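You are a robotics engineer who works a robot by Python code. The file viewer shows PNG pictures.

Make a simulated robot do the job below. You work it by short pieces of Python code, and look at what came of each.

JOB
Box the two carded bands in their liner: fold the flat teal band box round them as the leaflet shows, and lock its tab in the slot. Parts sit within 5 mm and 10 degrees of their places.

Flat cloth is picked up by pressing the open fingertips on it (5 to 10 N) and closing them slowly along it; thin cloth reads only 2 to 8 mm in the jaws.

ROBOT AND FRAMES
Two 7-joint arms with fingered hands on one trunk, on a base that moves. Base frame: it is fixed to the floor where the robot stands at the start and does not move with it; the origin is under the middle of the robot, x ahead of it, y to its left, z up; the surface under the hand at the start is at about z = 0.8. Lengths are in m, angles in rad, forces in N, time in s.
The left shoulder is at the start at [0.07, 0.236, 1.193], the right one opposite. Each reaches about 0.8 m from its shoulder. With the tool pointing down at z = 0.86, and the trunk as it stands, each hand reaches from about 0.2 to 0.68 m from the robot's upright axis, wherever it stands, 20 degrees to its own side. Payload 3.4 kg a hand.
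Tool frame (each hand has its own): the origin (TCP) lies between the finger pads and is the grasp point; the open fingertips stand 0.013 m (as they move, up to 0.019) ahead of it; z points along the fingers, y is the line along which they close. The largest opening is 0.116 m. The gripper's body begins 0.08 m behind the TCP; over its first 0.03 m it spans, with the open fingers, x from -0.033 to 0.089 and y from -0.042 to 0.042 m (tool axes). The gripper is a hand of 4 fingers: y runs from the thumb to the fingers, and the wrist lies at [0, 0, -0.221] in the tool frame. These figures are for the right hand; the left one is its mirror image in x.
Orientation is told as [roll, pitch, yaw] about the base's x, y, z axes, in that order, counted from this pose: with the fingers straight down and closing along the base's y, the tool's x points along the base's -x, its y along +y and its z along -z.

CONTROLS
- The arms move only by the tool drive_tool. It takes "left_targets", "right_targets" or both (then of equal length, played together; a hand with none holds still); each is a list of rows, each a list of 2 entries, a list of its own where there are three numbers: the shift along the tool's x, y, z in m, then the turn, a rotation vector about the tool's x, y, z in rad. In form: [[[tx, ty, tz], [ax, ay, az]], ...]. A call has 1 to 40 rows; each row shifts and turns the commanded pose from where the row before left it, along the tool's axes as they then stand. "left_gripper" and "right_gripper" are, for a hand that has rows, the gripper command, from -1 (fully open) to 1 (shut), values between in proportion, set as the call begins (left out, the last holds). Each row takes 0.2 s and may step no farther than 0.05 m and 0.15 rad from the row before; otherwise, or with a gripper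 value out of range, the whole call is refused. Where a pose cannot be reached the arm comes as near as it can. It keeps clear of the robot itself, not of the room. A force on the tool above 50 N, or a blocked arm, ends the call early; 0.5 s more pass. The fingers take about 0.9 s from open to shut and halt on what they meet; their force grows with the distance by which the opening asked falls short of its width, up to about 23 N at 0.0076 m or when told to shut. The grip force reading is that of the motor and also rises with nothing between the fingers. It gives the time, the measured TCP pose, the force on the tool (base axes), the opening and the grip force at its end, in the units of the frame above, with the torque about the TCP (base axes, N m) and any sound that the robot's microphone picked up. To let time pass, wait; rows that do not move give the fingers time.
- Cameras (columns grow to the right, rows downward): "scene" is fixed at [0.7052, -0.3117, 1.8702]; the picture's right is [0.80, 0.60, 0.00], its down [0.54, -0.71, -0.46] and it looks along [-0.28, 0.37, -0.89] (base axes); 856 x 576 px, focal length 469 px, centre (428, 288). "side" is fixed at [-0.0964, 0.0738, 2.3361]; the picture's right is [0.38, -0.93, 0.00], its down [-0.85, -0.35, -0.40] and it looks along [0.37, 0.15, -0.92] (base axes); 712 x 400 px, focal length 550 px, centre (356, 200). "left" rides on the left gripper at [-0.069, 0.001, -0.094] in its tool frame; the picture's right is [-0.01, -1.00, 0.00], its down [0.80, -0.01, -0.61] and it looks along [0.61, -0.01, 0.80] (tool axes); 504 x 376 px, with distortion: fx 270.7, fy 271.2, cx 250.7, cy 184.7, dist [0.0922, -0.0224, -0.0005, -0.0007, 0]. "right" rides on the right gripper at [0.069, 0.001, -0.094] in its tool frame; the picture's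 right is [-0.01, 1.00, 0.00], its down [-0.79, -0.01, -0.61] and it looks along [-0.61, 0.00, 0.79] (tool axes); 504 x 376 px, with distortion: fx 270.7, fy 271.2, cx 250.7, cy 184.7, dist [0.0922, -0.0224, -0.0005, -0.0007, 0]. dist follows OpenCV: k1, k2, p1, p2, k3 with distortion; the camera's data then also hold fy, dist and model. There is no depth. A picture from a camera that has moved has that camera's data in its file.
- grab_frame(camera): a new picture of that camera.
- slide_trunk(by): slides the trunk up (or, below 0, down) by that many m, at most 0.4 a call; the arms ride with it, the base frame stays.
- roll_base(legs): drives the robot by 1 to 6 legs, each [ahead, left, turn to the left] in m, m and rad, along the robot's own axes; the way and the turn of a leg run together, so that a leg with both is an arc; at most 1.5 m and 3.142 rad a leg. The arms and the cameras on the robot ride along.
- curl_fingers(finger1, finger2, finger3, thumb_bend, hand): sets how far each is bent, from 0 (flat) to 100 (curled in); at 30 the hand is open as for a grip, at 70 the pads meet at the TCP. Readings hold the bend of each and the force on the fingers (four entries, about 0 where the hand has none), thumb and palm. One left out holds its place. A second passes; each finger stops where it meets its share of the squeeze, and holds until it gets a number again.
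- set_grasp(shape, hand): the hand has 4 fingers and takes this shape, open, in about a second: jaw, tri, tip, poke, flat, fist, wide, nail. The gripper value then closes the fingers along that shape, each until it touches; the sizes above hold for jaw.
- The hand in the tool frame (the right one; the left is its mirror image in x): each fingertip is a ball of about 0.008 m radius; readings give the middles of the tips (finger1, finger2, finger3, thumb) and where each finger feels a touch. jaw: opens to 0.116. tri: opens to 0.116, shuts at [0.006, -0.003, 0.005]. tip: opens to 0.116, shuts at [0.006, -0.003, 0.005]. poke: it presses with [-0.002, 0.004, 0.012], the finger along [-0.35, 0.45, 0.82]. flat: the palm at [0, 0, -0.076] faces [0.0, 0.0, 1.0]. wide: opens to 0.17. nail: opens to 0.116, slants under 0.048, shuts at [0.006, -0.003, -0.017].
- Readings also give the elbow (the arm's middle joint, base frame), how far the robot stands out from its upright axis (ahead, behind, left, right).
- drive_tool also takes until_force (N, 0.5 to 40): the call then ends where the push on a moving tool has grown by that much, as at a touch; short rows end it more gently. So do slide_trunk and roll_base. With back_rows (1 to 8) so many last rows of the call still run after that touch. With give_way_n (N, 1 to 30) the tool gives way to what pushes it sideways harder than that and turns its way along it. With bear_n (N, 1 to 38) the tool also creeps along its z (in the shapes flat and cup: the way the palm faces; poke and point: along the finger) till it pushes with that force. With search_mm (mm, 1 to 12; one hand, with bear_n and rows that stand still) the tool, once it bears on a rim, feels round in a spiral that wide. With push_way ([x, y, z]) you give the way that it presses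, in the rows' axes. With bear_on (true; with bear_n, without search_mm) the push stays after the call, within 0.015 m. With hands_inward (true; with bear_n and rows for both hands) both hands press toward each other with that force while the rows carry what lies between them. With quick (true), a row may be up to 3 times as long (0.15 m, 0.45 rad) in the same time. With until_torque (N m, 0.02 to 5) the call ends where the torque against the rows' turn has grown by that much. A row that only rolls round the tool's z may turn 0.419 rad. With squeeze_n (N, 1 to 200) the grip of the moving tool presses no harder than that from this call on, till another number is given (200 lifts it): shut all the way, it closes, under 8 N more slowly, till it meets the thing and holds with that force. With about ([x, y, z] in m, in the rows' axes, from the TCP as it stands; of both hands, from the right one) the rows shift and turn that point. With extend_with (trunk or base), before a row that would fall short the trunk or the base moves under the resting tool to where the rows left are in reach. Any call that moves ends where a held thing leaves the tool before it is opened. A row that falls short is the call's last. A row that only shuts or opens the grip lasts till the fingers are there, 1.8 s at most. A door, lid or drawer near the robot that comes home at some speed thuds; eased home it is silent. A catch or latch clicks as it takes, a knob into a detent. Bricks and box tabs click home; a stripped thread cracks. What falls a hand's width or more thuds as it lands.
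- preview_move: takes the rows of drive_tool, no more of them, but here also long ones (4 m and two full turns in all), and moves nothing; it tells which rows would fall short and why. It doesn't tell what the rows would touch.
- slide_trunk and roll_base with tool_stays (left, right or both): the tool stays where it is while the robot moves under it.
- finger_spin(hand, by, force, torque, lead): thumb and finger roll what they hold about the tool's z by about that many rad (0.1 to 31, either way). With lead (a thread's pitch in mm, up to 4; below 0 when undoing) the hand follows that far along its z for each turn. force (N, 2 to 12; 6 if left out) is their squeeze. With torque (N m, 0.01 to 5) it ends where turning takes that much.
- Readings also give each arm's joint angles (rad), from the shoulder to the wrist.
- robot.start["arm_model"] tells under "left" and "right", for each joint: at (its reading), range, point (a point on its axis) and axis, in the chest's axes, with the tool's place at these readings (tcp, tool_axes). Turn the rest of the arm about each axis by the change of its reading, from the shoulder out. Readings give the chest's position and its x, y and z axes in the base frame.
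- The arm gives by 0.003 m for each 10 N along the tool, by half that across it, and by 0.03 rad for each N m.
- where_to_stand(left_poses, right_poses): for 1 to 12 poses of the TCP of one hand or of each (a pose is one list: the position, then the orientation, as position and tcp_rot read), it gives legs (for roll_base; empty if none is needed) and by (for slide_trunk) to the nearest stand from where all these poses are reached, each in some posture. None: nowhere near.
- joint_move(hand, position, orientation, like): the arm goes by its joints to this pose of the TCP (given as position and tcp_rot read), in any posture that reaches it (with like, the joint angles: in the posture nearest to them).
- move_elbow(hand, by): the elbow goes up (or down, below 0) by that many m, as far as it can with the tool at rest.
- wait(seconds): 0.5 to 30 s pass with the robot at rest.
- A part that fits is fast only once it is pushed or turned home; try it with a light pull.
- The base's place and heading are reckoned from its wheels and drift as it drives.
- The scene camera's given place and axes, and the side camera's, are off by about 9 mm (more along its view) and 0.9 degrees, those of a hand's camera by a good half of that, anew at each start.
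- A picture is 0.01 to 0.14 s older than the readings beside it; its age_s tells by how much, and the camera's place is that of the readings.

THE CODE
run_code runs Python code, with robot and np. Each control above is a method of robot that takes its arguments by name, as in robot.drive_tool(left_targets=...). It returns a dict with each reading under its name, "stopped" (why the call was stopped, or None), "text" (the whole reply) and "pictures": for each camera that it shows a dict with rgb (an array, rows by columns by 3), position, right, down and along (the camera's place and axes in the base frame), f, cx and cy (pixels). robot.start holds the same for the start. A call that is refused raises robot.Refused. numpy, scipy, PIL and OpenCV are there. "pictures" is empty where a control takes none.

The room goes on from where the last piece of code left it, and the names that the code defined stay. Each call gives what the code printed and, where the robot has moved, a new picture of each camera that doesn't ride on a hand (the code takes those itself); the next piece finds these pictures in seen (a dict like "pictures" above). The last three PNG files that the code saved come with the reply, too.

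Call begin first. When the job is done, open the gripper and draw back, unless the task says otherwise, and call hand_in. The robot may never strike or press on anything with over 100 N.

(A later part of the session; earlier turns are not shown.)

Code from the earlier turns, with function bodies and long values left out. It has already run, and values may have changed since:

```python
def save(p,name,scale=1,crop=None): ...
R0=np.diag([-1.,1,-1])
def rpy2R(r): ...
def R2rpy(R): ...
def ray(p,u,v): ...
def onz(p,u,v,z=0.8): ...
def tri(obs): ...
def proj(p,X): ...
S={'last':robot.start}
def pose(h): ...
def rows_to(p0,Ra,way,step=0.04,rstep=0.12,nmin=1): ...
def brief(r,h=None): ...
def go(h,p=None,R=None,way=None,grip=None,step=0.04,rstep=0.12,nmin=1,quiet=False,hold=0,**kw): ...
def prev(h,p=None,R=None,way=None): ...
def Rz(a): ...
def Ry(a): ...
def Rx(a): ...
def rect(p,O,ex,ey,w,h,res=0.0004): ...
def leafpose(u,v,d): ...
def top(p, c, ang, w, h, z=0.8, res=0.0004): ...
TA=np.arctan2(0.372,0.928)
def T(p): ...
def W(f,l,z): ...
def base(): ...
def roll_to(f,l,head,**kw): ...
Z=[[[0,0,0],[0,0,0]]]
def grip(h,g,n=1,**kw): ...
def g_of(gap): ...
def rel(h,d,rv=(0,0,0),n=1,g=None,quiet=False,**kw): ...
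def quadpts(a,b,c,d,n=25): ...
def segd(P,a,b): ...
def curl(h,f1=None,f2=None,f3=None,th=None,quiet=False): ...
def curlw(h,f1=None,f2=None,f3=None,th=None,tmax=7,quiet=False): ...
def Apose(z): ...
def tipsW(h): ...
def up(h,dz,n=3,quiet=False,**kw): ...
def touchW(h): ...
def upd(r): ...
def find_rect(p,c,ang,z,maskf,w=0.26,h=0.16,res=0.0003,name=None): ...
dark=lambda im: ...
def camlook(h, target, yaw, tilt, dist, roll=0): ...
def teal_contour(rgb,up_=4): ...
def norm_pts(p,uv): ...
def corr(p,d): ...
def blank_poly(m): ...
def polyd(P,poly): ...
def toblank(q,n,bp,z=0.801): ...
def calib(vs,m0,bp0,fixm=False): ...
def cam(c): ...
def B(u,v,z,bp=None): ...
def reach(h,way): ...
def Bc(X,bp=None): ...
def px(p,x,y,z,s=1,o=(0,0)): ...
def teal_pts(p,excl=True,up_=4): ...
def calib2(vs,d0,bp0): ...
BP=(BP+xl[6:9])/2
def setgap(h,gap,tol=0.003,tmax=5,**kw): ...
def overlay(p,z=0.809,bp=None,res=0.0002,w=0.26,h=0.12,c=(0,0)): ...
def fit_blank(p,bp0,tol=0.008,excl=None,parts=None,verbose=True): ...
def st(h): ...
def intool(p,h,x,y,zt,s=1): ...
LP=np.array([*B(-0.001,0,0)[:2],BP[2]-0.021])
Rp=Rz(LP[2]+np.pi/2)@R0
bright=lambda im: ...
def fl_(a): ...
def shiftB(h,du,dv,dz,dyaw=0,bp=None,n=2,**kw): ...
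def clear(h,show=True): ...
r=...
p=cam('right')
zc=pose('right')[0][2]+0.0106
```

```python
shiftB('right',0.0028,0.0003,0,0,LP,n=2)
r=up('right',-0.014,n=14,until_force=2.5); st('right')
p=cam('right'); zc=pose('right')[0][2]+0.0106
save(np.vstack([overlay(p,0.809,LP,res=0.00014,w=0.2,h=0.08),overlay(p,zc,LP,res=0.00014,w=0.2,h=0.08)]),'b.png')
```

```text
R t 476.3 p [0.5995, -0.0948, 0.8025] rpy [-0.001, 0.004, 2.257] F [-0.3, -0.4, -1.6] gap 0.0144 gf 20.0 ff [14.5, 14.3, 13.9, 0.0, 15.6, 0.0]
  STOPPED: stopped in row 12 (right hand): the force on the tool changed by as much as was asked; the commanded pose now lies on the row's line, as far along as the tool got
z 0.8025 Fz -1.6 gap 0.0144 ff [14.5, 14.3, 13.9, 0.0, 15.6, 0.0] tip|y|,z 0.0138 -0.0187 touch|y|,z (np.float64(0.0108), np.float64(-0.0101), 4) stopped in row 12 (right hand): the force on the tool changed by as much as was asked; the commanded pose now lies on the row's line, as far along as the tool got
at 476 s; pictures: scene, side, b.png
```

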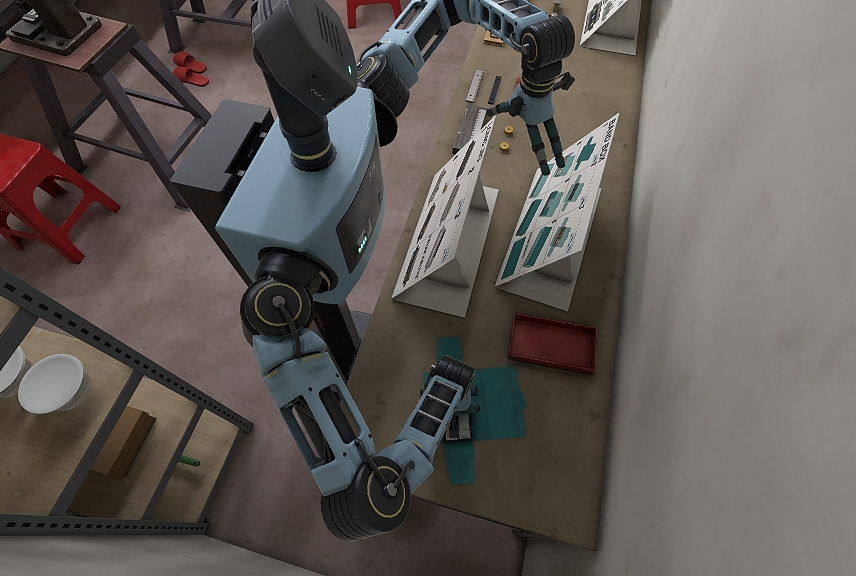

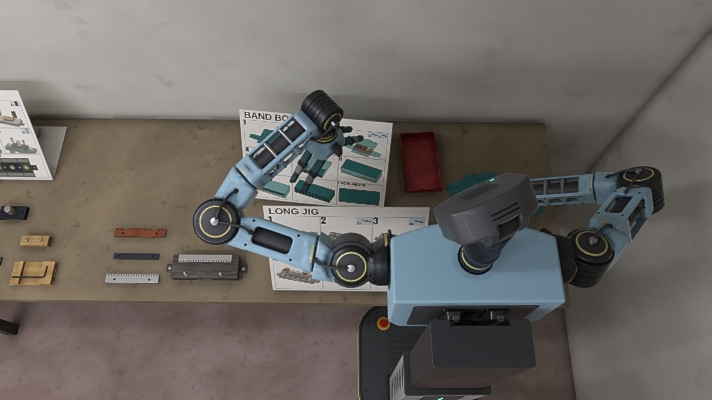

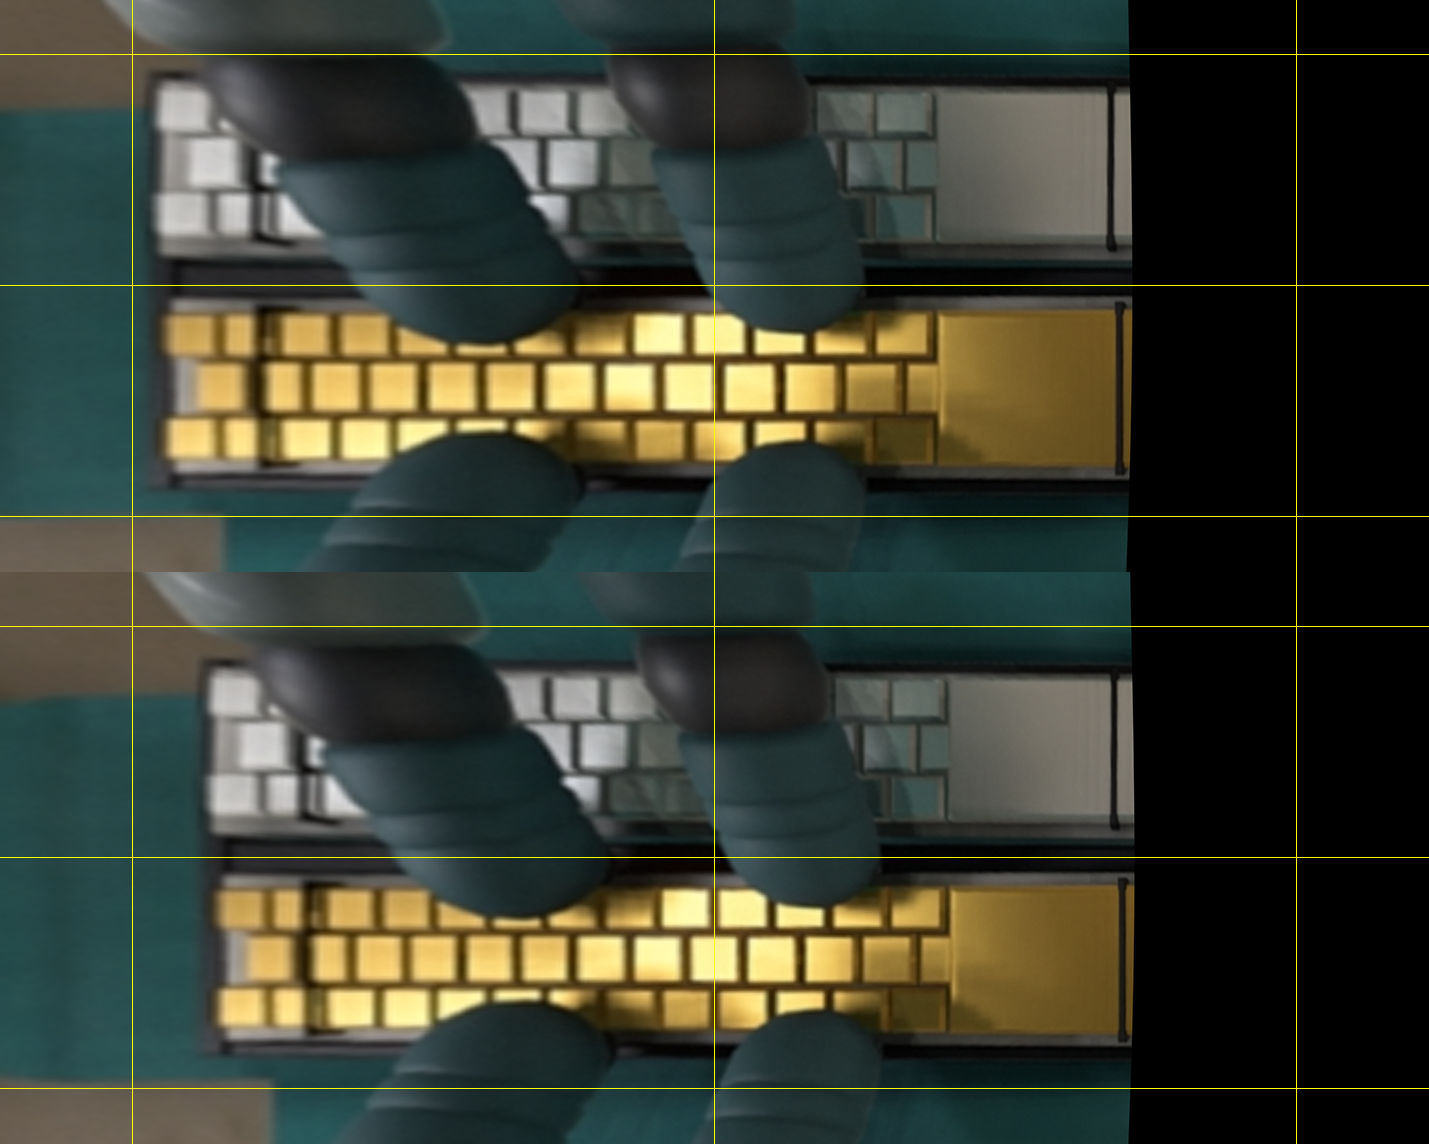

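```python
shiftB('right',0.001,0,0,0,LP,n=2)
r=up('right',-0.003,n=4,until_force=3); st('right')
r=grip('right',g_of(0.022),n=2); st('right')
up('right',0.03,n=4,quiet=True)
go('right',B(0,-0.02,0.91),Rz(BP[2])@R0@Ry(0.3),quiet=True)
upd(robot.set_grasp(shape='wide',hand='right'))
p=cam('right'); bp=fit_blank(p,BP)
save(overlay(p,0.809,bp,res=0.00016,w=0.22,h=0.1),'a.png')
P,R=camlook('right',B(0,0,0.805,bp),bp[2],-0.5,0.17)
go('right',P,R); p=cam('right'); save(p,'b.png',2.5); BP=bp
```

```text
R t 478.3 p [0.5985, -0.0936, 0.802] rpy [-0.001, 0.004, 2.257] F [-0.5, -1.0, -0.5] gap 0.0142 gf 19.3 ff [14.3, 14.7, 13.8, 0.0, 15.7, 0.1]
  STOPPED: stopped in row 4 (right hand): the force on the tool changed by as much as was asked; the commanded pose now lies on the row's line, as far along as the tool got
z 0.802 Fz -0.5 gap 0.0142 ff [14.3, 14.7, 13.8, 0.0, 15.7, 0.1] tip|y|,z 0.0138 -0.0187 touch|y|,z (np.float64(0.0112), np.float64(-0.0101), 4) stopped in row 4 (right hand): the force on the tool changed by as much as was asked; the commanded pose now lies on the row's line, as far along as the tool got
z 0.8022 Fz 1.1 gap 0.0218 ff [0.1, 0.1, 0.4, 0.0, 1.0, 0.1] tip|y|,z 0.0181 -0.018 touch|y|,z (np.float64(0.0207), np.float64(-0.0111), 2) 
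blank [ 0.6062 -0.0837  0.7097] shift [0.0005 0.0003] 0.0003 n 461 rms 0.14
R t 487.1 p [0.5716, -0.1126, 0.8387] rpy [0.001, -0.355, 0.71] F [0.1, 0.6, 0.3] gap 0.1688 gf 0.1 ff [0.0, 0.0, 0.2, 0.0, 0.0, 0.0]
  >> right hand out of reach, approached as far as the arm can: row 6 (row 6: joint 5 at its end (1 is at the shoulder); short by 0.004 m and 0.035 rad)
at 487 s; pictures: scene, side, a.png, b.png
```

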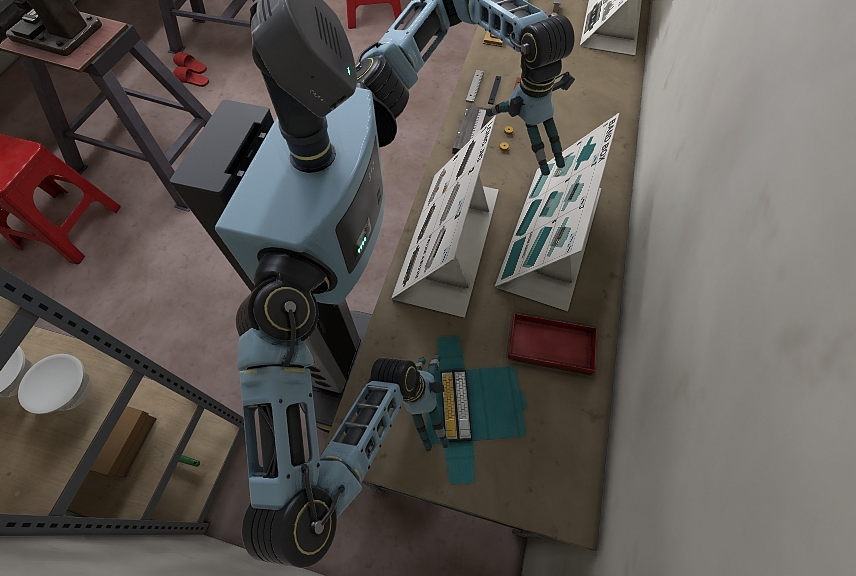

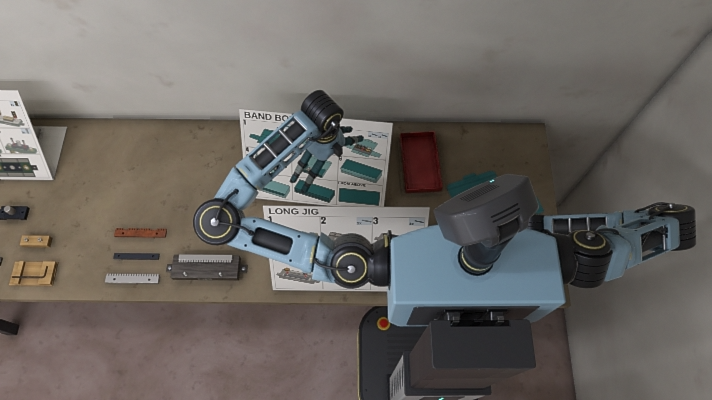

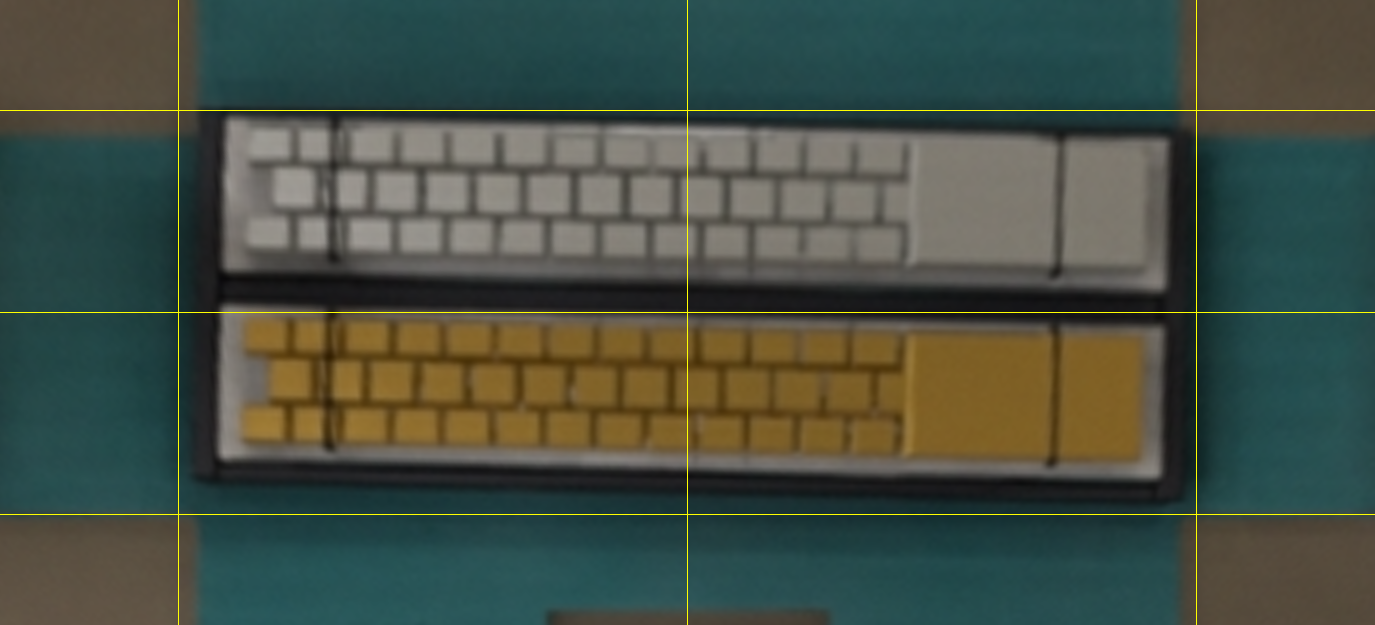

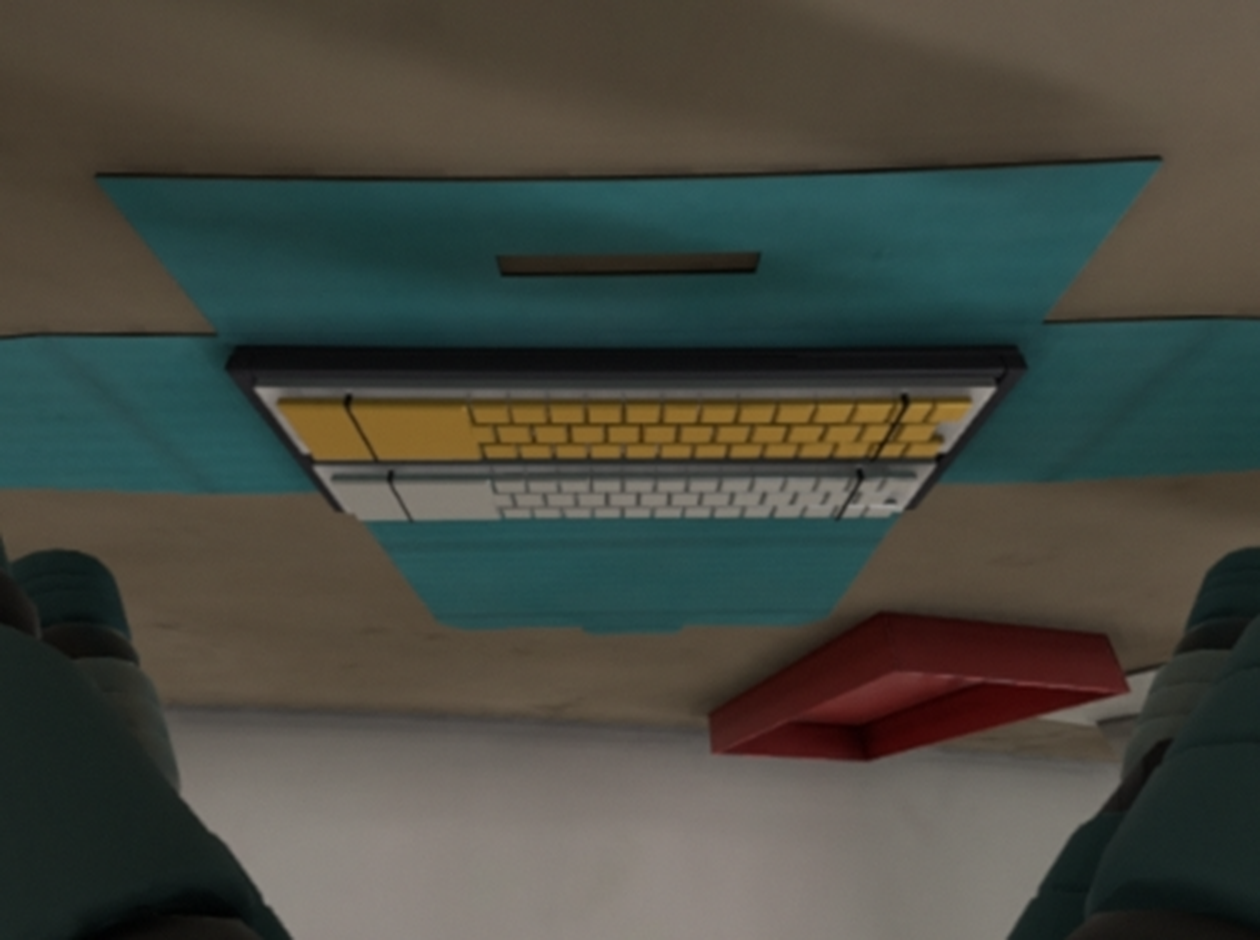

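```python
go('right',B(-0.08,0,0.93),Rz(BP[2])@R0,quiet=True); clear('right')
upd(robot.set_grasp(shape='nail',hand='right'))
roll_to(0.07,-0.17,TA); clear('left'); clear('right')
go('right',B(-0.19,0,0.90),Rz(BP[2])@R0,quiet=True); clear('right')
upd(robot.set_grasp(shape='jaw',hand='left')); setgap('left',0.01)
RL=Rz(BP[2]+np.pi/2)@R0@Ry(0.12)
way=[(W(0.42,-0.24,1.13),Rz(BP[2]+np.pi/2)@R0),(B(0.03,-0.05,0.95),RL),(B(0.03,-0.05,0.86),RL)]
if reach('left',way):
    for w in way:
        go('left',way=[w],quiet=True); c=clear('left')
        if c<0.03: break
p=cam('left'); save(p,'a.png',2)
```

```text
right clear {'jig': (0.232, 'f0'), 'bb': (0.309, 'f1'), 'wallR': (0.081, 'elbow'), 'wallB': (0.253, 'wrist')} elbow [ 0.375 -0.611  1.241] tcp [ 0.558 -0.38   0.931]
L t 491.6 p [0.3519, 0.2736, 1.159] rpy [-0.001, 0.005, 1.181] F [0.6, 0.4, 0.1] gap 0.1697 gf 0.0 ff [0.0, 0.0, 0.0, 0.1, 0.1, 0.0]
R t 491.6 p [0.5625, -0.2319, 0.9302] rpy [0.004, -0.002, 0.707] F [0.5, -0.1, -1.0] gap 0.1159 gf 0.0 ff [0.0, 0.0, 0.0, 0.1, 0.1, 0.0]
base [ 0.1295 -0.1307  0.382 ] [ 0.072 -0.17   0.   ]
left clear {'jig': (0.088, 'f2'), 'bb': (0.212, 'f3'), 'wallR': (0.776, 'upper'), 'wallB': (0.351, 'f3')} elbow [0.21  0.329 1.309] tcp [0.428 0.123 1.159]
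right clear {'jig': (0.271, 'f1'), 'bb': (0.411, 'f1'), 'wallR': (0.034, 'elbow'), 'wallB': (0.374, 'wrist')} elbow [ 0.25  -0.658  1.239] tcp [ 0.436 -0.425  0.93 ]
right clear {'jig': (0.355, 'f1'), 'bb': (0.43, 'f1'), 'wallR': (0.091, 'elbow'), 'wallB': (0.217, 'wrist')} elbow [ 0.326 -0.601  1.22 ] tcp [ 0.593 -0.484  0.901]
left clear {'jig': (0.143, 'f3'), 'bb': (0.348, 'f3'), 'wallR': (0.455, 'wrist'), 'wallB': (0.391, 'wrist')} elbow [0.381 0.057 1.403] tcp [ 0.419 -0.241  1.131]
left clear {'jig': (0.108, 'cam'), 'bb': (0.29, 'cam'), 'wallR': (0.427, 'hand'), 'wallB': (0.344, 'wrist')} elbow [0.406 0.008 1.304] tcp [ 0.474 -0.292  0.949]
left clear {'jig': (0.061, 'fore'), 'bb': (0.267, 'cam'), 'wallR': (0.429, 'hand'), 'wallB': (0.343, 'wrist')} elbow [ 0.404 -0.011  1.243] tcp [ 0.475 -0.29   0.861]
at 503 s; pictures: scene, side, a.png
```

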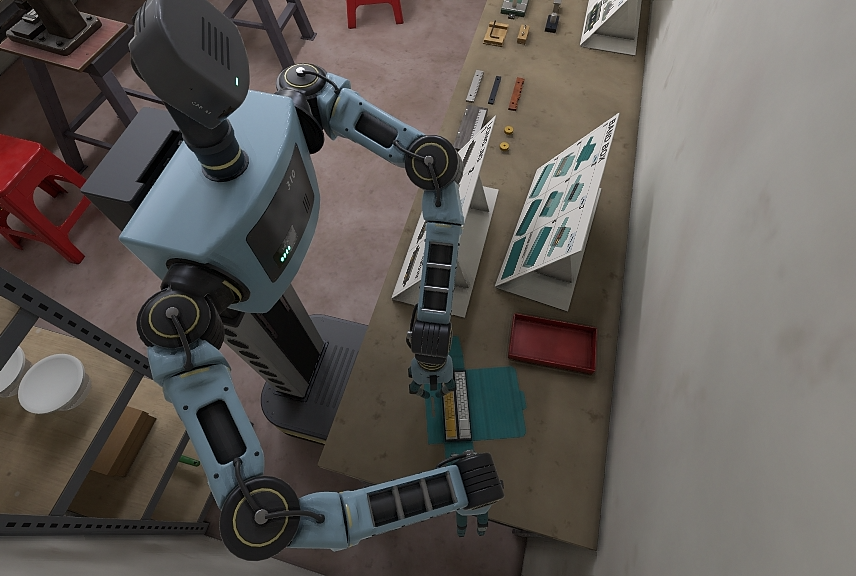

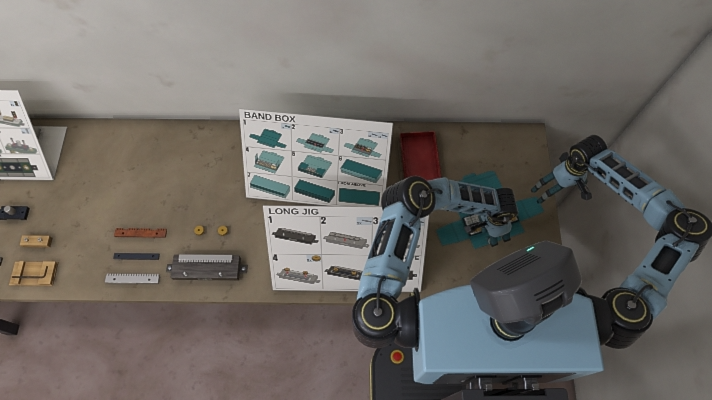

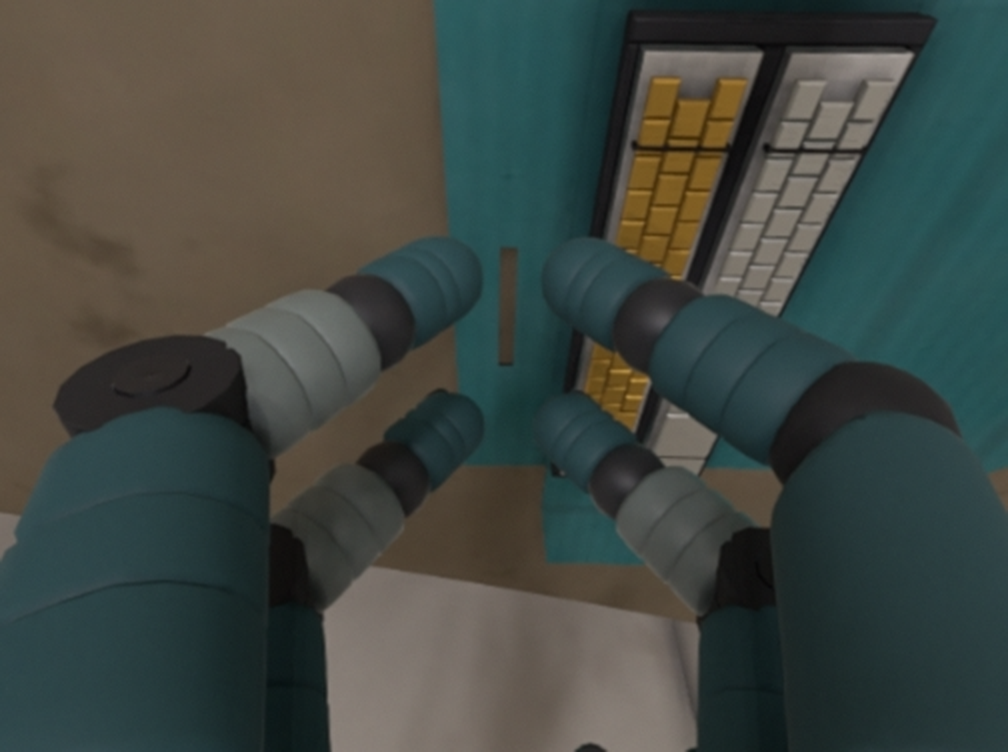

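```python
setgap('left',0.003)
RL=Rz(BP[2]+np.pi/2)@R0
go('left',B(0.045,-0.052,0.83),RL,step=0.015,quiet=True); clear('left')
r=up('left',-0.02,n=10,until_force=2); 
r=upd(robot.drive_tool(left_targets=Z*5,bear_n=6,bear_on=True)); st('left'); clear('left'); print(Bc(tipsW('left')))
r=setgap('right',0.04); r=grip('right',g_of(0.04),n=3); print(r['right_fingertips'])
go('right',B(-0.16,0,0.86),Rz(BP[2])@R0,hold=1); clear('right')
p=cam('right'); bp=fit_blank(p,BP); save(p,'a.png',2)
```

```text
left clear {'jig': (0.048, 'fore'), 'bb': (0.264, 'cam'), 'wallR': (0.421, 'wrist'), 'wallB': (0.344, 'wrist')} elbow [ 0.392 -0.025  1.21 ] tcp [ 0.467 -0.277  0.829]
L t 507.7 p [0.5371, -0.0843, 0.8155] rpy [-0.002, 0.003, 2.282] F [0.7, 0.3, -0.6] gap 0.0025 gf 0.2 ff [0.0, 0.0, 0.0, 0.1, 0.1, 0.0]
  STOPPED: stopped in row 9 (left hand): the force on the tool changed by as much as was asked; the commanded pose now lies on the row's line, as far along as the tool got
z 0.8153 Fz 5.7 gap 0.0028 ff [2.4, 0.0, 1.9, 0.1, 1.0, 0.0] tip|y|,z 0.0096 0.0048 touch|y|,z (np.float64(0.0106), np.float64(0.0142), 3) 
left clear {'jig': (0.038, 'fore'), 'bb': (0.262, 'cam'), 'wallR': (0.42, 'wrist'), 'wallB': (0.344, 'wrist')} elbow [ 0.388 -0.025  1.192] tcp [ 0.467 -0.278  0.815]
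[[ 0.064  -0.0632  0.8102]
 [ 0.0255 -0.0618  0.8103]
 [ 0.0247 -0.0435  0.8107]
 [ 0.0636 -0.0432  0.8109]]
[[0.0193, 0.0258, -0.0164], [-0.0195, 0.0269, -0.0158], [-0.0191, -0.0266, -0.016], [0.0194, -0.0259, -0.0163]]
R t 514.1 p [0.7092, -0.2036, 0.8591] rpy [0.002, -0.004, 0.707] F [0.1, 0.2, 0.3] gap 0.0401 gf 0.1 ff [0.0, 0.0, 0.0, 0.0, 0.1, 0.0]
right clear {'jig': (0.331, 'wrist'), 'bb': (0.418, 'wrist'), 'wallR': (0.105, 'elbow'), 'wallB': (0.228, 'wrist')} elbow [ 0.338 -0.587  1.205] tcp [ 0.583 -0.453  0.859]
blank [ 0.6076 -0.0848  0.7073] shift [-0.0017  0.0003] -0.0024 n 161 rms 0.12
at 514 s; pictures: scene, side, a.png
```

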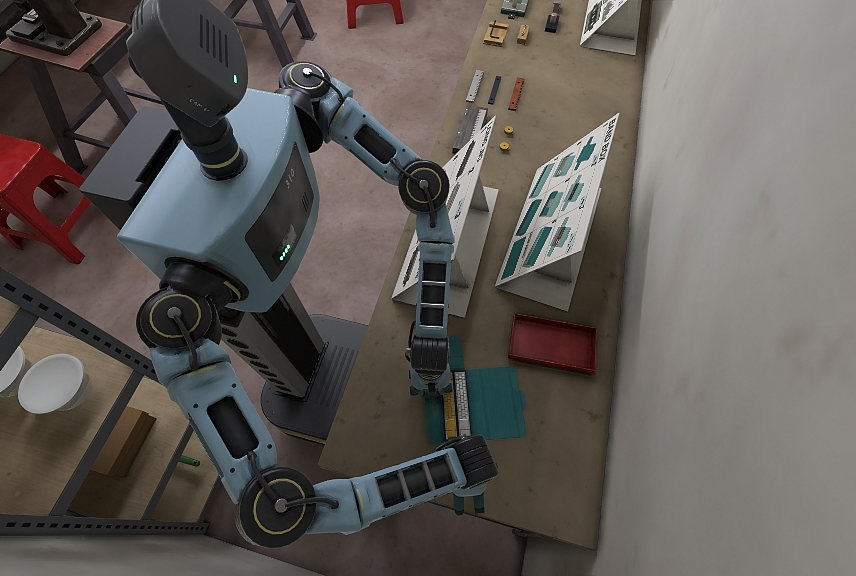

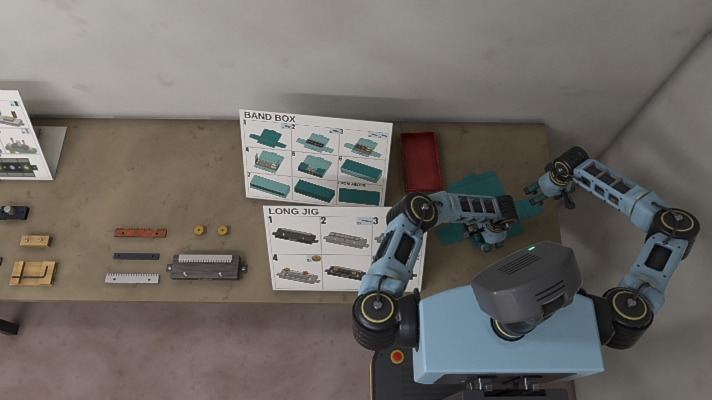

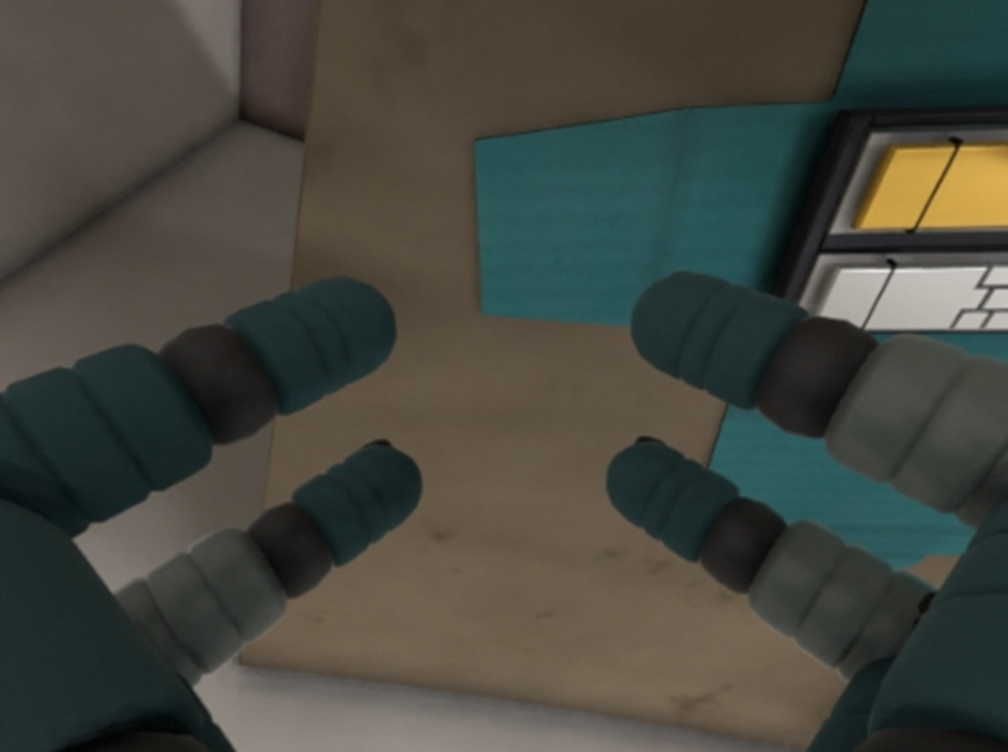

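```python
BP=bp
def at(X,R,q): return np.array(X)-R@np.array(q)
def ptW(h,q): p,R=pose(h); return p+R@np.array(q)
def slide(h,dW,n=2,bear=2,hold=1,**kw):
    p,R=pose(h); d=R.T@np.array(dW)/n
    rows=[[list(map(float,d)),[0,0,0]]]*n+Z*hold
    return upd(robot.drive_tool(**{h+'_targets':rows},bear_n=bear,push_way=list(map(float,R.T@np.array([0,0,-1.]))),**kw))
def show(h):
    r=S['last']; t=touchW(h)
    F=np.array(r[h+'_contact_force']); f_,l_=fl_(BP[2])
    print('F(u,v,z)',np.round([F@l_,F@f_,F[2]],1),'ff',r[h+'_finger forces'],'touch',None if not t else [None if c is None else Bc(c).round(4).tolist() for c in t],r['stopped'] or '')
qn=[0,-0.0245,-0.0068]
Rw=Rz(BP[2])@R0@Rx(-0.17)
go('right',at(B(-0.174,0,0.812),Rw,qn),Rw,step=0.015,quiet=True); clear('right')
r=up('right',-0.016,n=8,until_force=1.5,quiet=True)
r=slide('right',[0,0,0],n=2); print(Bc(ptW('right',qn))); show('right')
f_,l_=fl_(BP[2]); ims=[]
for i in range(5):
    r=slide('right',l_*0.002); print(Bc(ptW('right',qn))); show('right'); ims.append(cam('right')['rgb'][100:300,120:330])
    if abs(np.array(r['right_contact_force'])@l_)>4.5: break
save(np.hstack(ims[-3:]),'a.png',2.5)
```

```text
right clear {'jig': (0.349, 'f1'), 'bb': (0.438, 'hand'), 'wallR': (0.123, 'elbow'), 'wallB': (0.216, 'wrist')} elbow [ 0.338 -0.569  1.176] tcp [ 0.582 -0.448  0.811]
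R t 518.1 p [0.7049, -0.1999, 0.7983] rpy [0.165, 0.003, 0.71] F [-0.2, 0.6, 1.0] gap 0.0398 gf 0.0 ff [0.0, 0.1, 0.5, 0.0, 0.0, 0.1]
  STOPPED: stopped in row 8 (right hand): the force on the tool changed by as much as was asked; the commanded pose now lies on the row's line, as far along as the tool got
[-0.1761 -0.0006  0.8009]
F(u,v,z) [ 0.3 -0.1  1. ] ff [0.1, 0.0, 0.7, 0.1, 0.8, 0.0] touch [None, None, [-0.1764, 0.0197, 0.8002], [-0.1757, -0.0189, 0.8002]] 
[-0.1742  0.0014  0.8002]
F(u,v,z) [-1.4  0.5  2.7] ff [0.0, 0.0, 2.4, 0.1, 0.2, 0.1] touch [None, None, [-0.1741, 0.0207, 0.8], None] 
[-0.1724  0.0002  0.8007]
F(u,v,z) [-0.6 -0.9  2.7] ff [0.0, 0.0, 2.7, 0.0, 0.1, 0.0] touch [None, None, [-0.174, 0.0194, 0.7994], None] 
[-0.171  -0.0008  0.8012]
F(u,v,z) [-2.6  0.4  2.4] ff [0.0, 0.1, 2.3, 0.0, 0.0, 0.0] touch [None, None, [-0.1726, 0.0187, 0.8], None] 
[-0.169   0.0003  0.8019]
F(u,v,z) [-0.8  0.2  2.1] ff [0.0, 0.0, 1.5, 0.1, 0.0, 0.0] touch [None, None, [-0.1707, 0.0198, 0.8006], None] 
[-0.1665  0.001   0.8003]
F(u,v,z) [-0.1  0.2  2. ] ff [0.0, 0.0, 2.5, 0.0, 0.2, 0.0] touch [None, None, [-0.1662, 0.0202, 0.7999], [-0.1677, -0.0172, 0.7995]]
at 524 s; pictures: scene, side, a.png
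```

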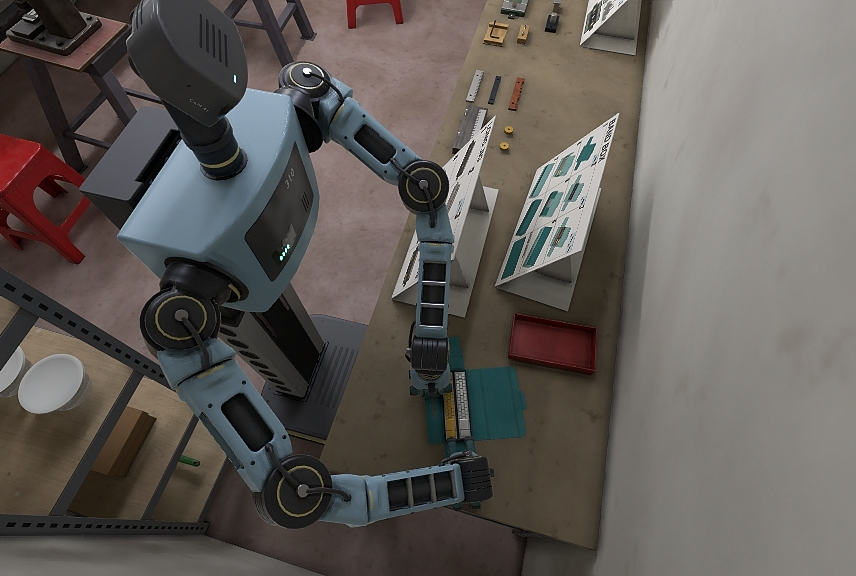

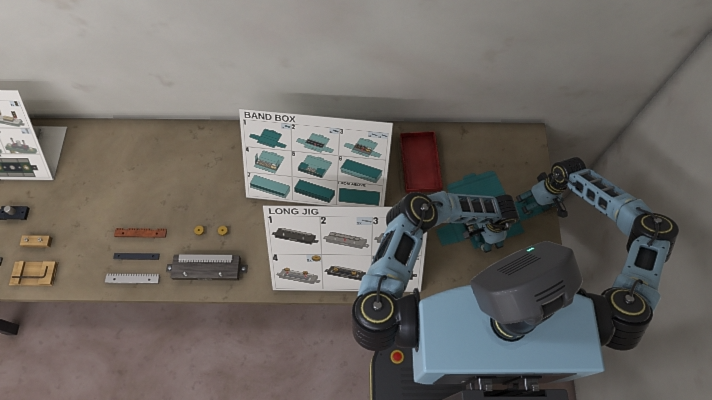

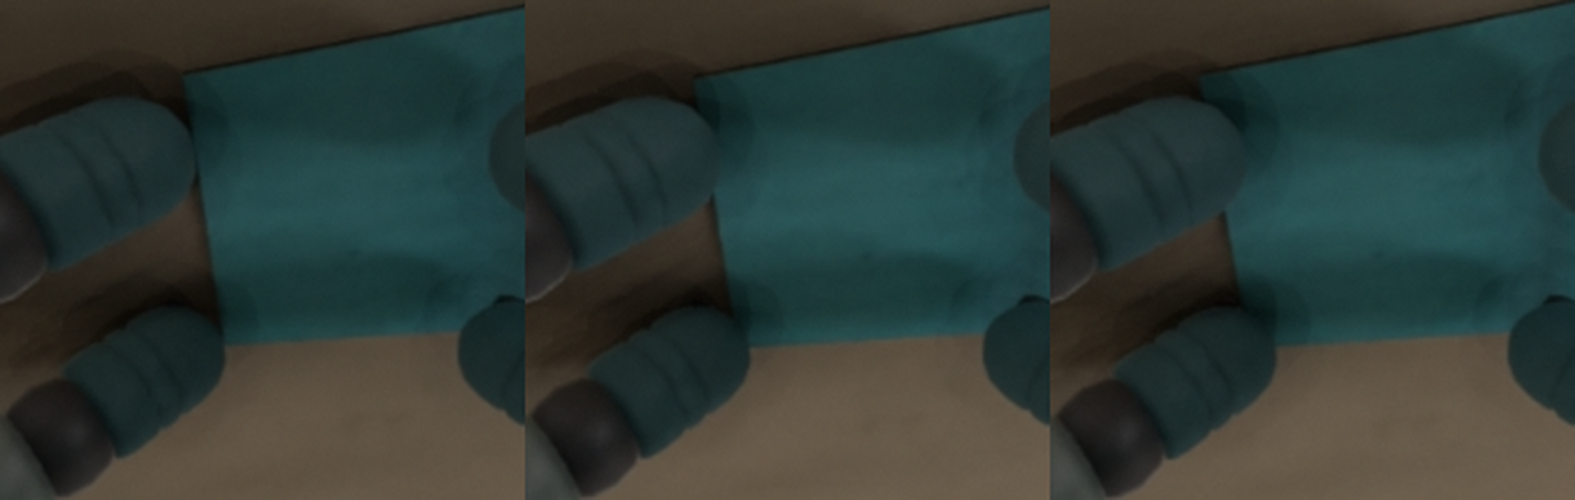

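```python
ims=[]
for i in range(3):
    r=slide('right',l_*0.0015); print(Bc(ptW('right',qn))); show('right'); show('left'); ims.append(cam('right')['rgb'][80:300,120:330])
    if abs(np.array(r['right_contact_force'])@l_)>4.5: break
save(np.hstack(ims[-3:]),'a.png',2.5)
p=cam('left'); save(p,'b.png',4,(130,150,400,330))
```

```text
[-0.1663  0.0001  0.8016]
F(u,v,z) [-2.   0.3  2.2] ff [0.0, 0.1, 3.2, 0.1, 0.4, 0.0] touch [None, None, [-0.1681, 0.0199, 0.8015], [-0.1666, -0.016, 0.8019]] 
F(u,v,z) [ 0.9 -1.3  7.2] ff [7.0, 0.1, 0.1, 0.0, 0.0, 0.1] touch [[0.0646, -0.0636, 0.8013], None, None, None] 
[-0.1657  0.0001  0.802 ]
F(u,v,z) [-3.6  0.8  4.8] ff [0.1, 0.0, 3.7, 0.0, 2.0, 0.0] touch [None, None, [-0.1679, 0.0195, 0.8011], [-0.1665, -0.0178, 0.801]] 
F(u,v,z) [ 1.5 -0.2  5.5] ff [3.4, 0.5, 1.3, 0.0, 0.1, 0.0] touch [[0.0661, -0.0644, 0.8018], [0.0281, -0.0629, 0.8014], [0.0276, -0.0418, 0.8012], None] 
[-0.1644  0.0009  0.7997]
F(u,v,z) [-5.   1.2  0.8] ff [0.0, 0.0, 3.1, 0.1, 2.1, 0.1] touch [None, None, [-0.1649, 0.0197, 0.8004], [-0.165, -0.0171, 0.8]] 
F(u,v,z) [ 2.6 -0.8  5. ] ff [4.4, 0.4, 0.2, 0.1, 0.1, 0.0] touch [[0.0652, -0.0632, 0.8011], [0.0286, -0.0628, 0.8019], None, None]
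at 527 s; pictures: scene, side, a.png, b.png
```

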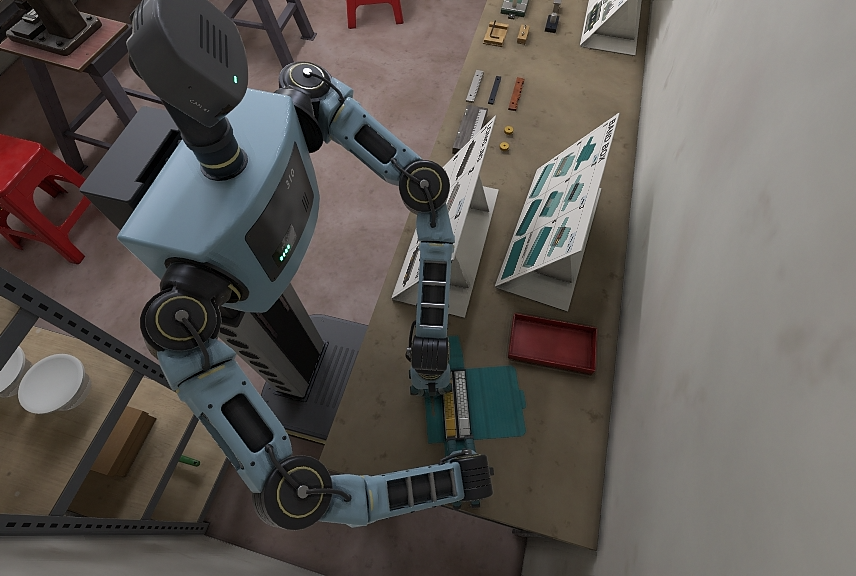

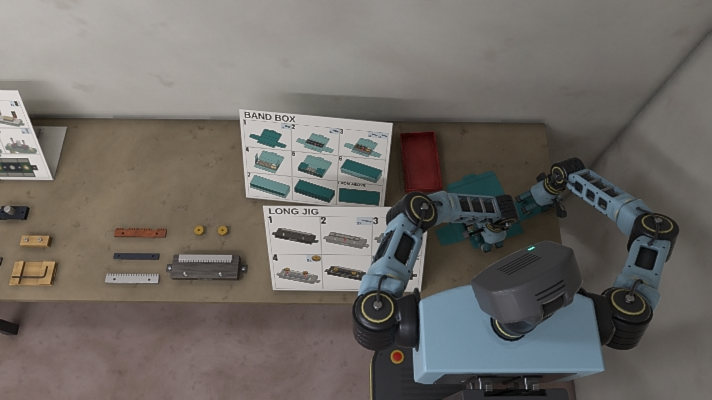

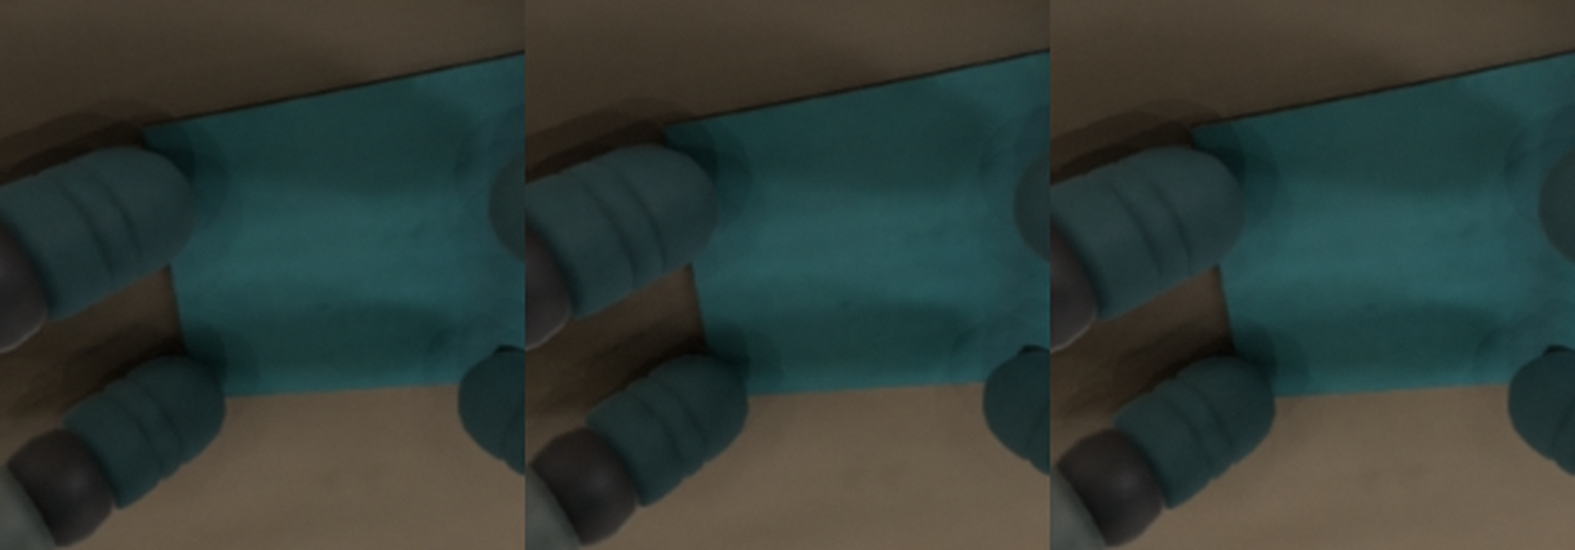

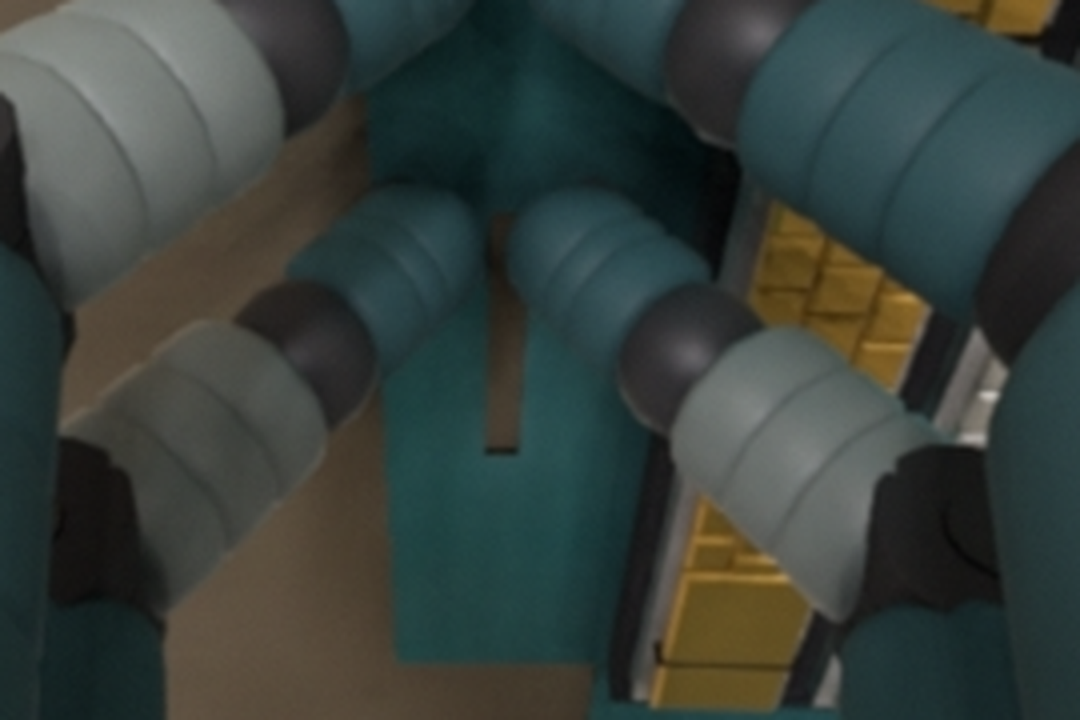

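```python
ims=[]; rad=0.085; th0=0
for th in np.radians([2,6,12]):
    du=rad*(np.cos(th0)-np.cos(th)); dz=rad*(np.sin(th)-np.sin(th0)); th0=th
    shiftB('right',du,0,dz,n=4); print(Bc(ptW('right',qn))); show('right'); ims.append(cam('right')['rgb'][40:300,120:400])
save(np.hstack(ims[-3:]),'a.png',2)
```

```text
[-0.1627 -0.0002  0.8037]
F(u,v,z) [-3.1  1.4  0.3] ff [0.1, 0.0, 2.0, 0.0, 2.0, 0.0] touch [None, None, [-0.1633, 0.0189, 0.8041], [-0.1642, -0.0185, 0.8049]] 
[-0.1628  0.0004  0.8082]
F(u,v,z) [-5.4  0.5 -0.6] ff [0.0, 0.1, 2.3, 0.1, 3.1, 0.0] touch [None, None, [-0.1646, 0.0206, 0.8085], [-0.1643, -0.017, 0.8086]] 
[-0.1609  0.0004  0.8178]
F(u,v,z) [-3.5  0.8  1.2] ff [0.0, 0.0, 1.6, 0.1, 1.5, 0.1] touch [None, None, [-0.1615, 0.0198, 0.8176], [-0.1615, -0.0171, 0.8186]]
at 532 s; pictures: scene, side, a.png
```

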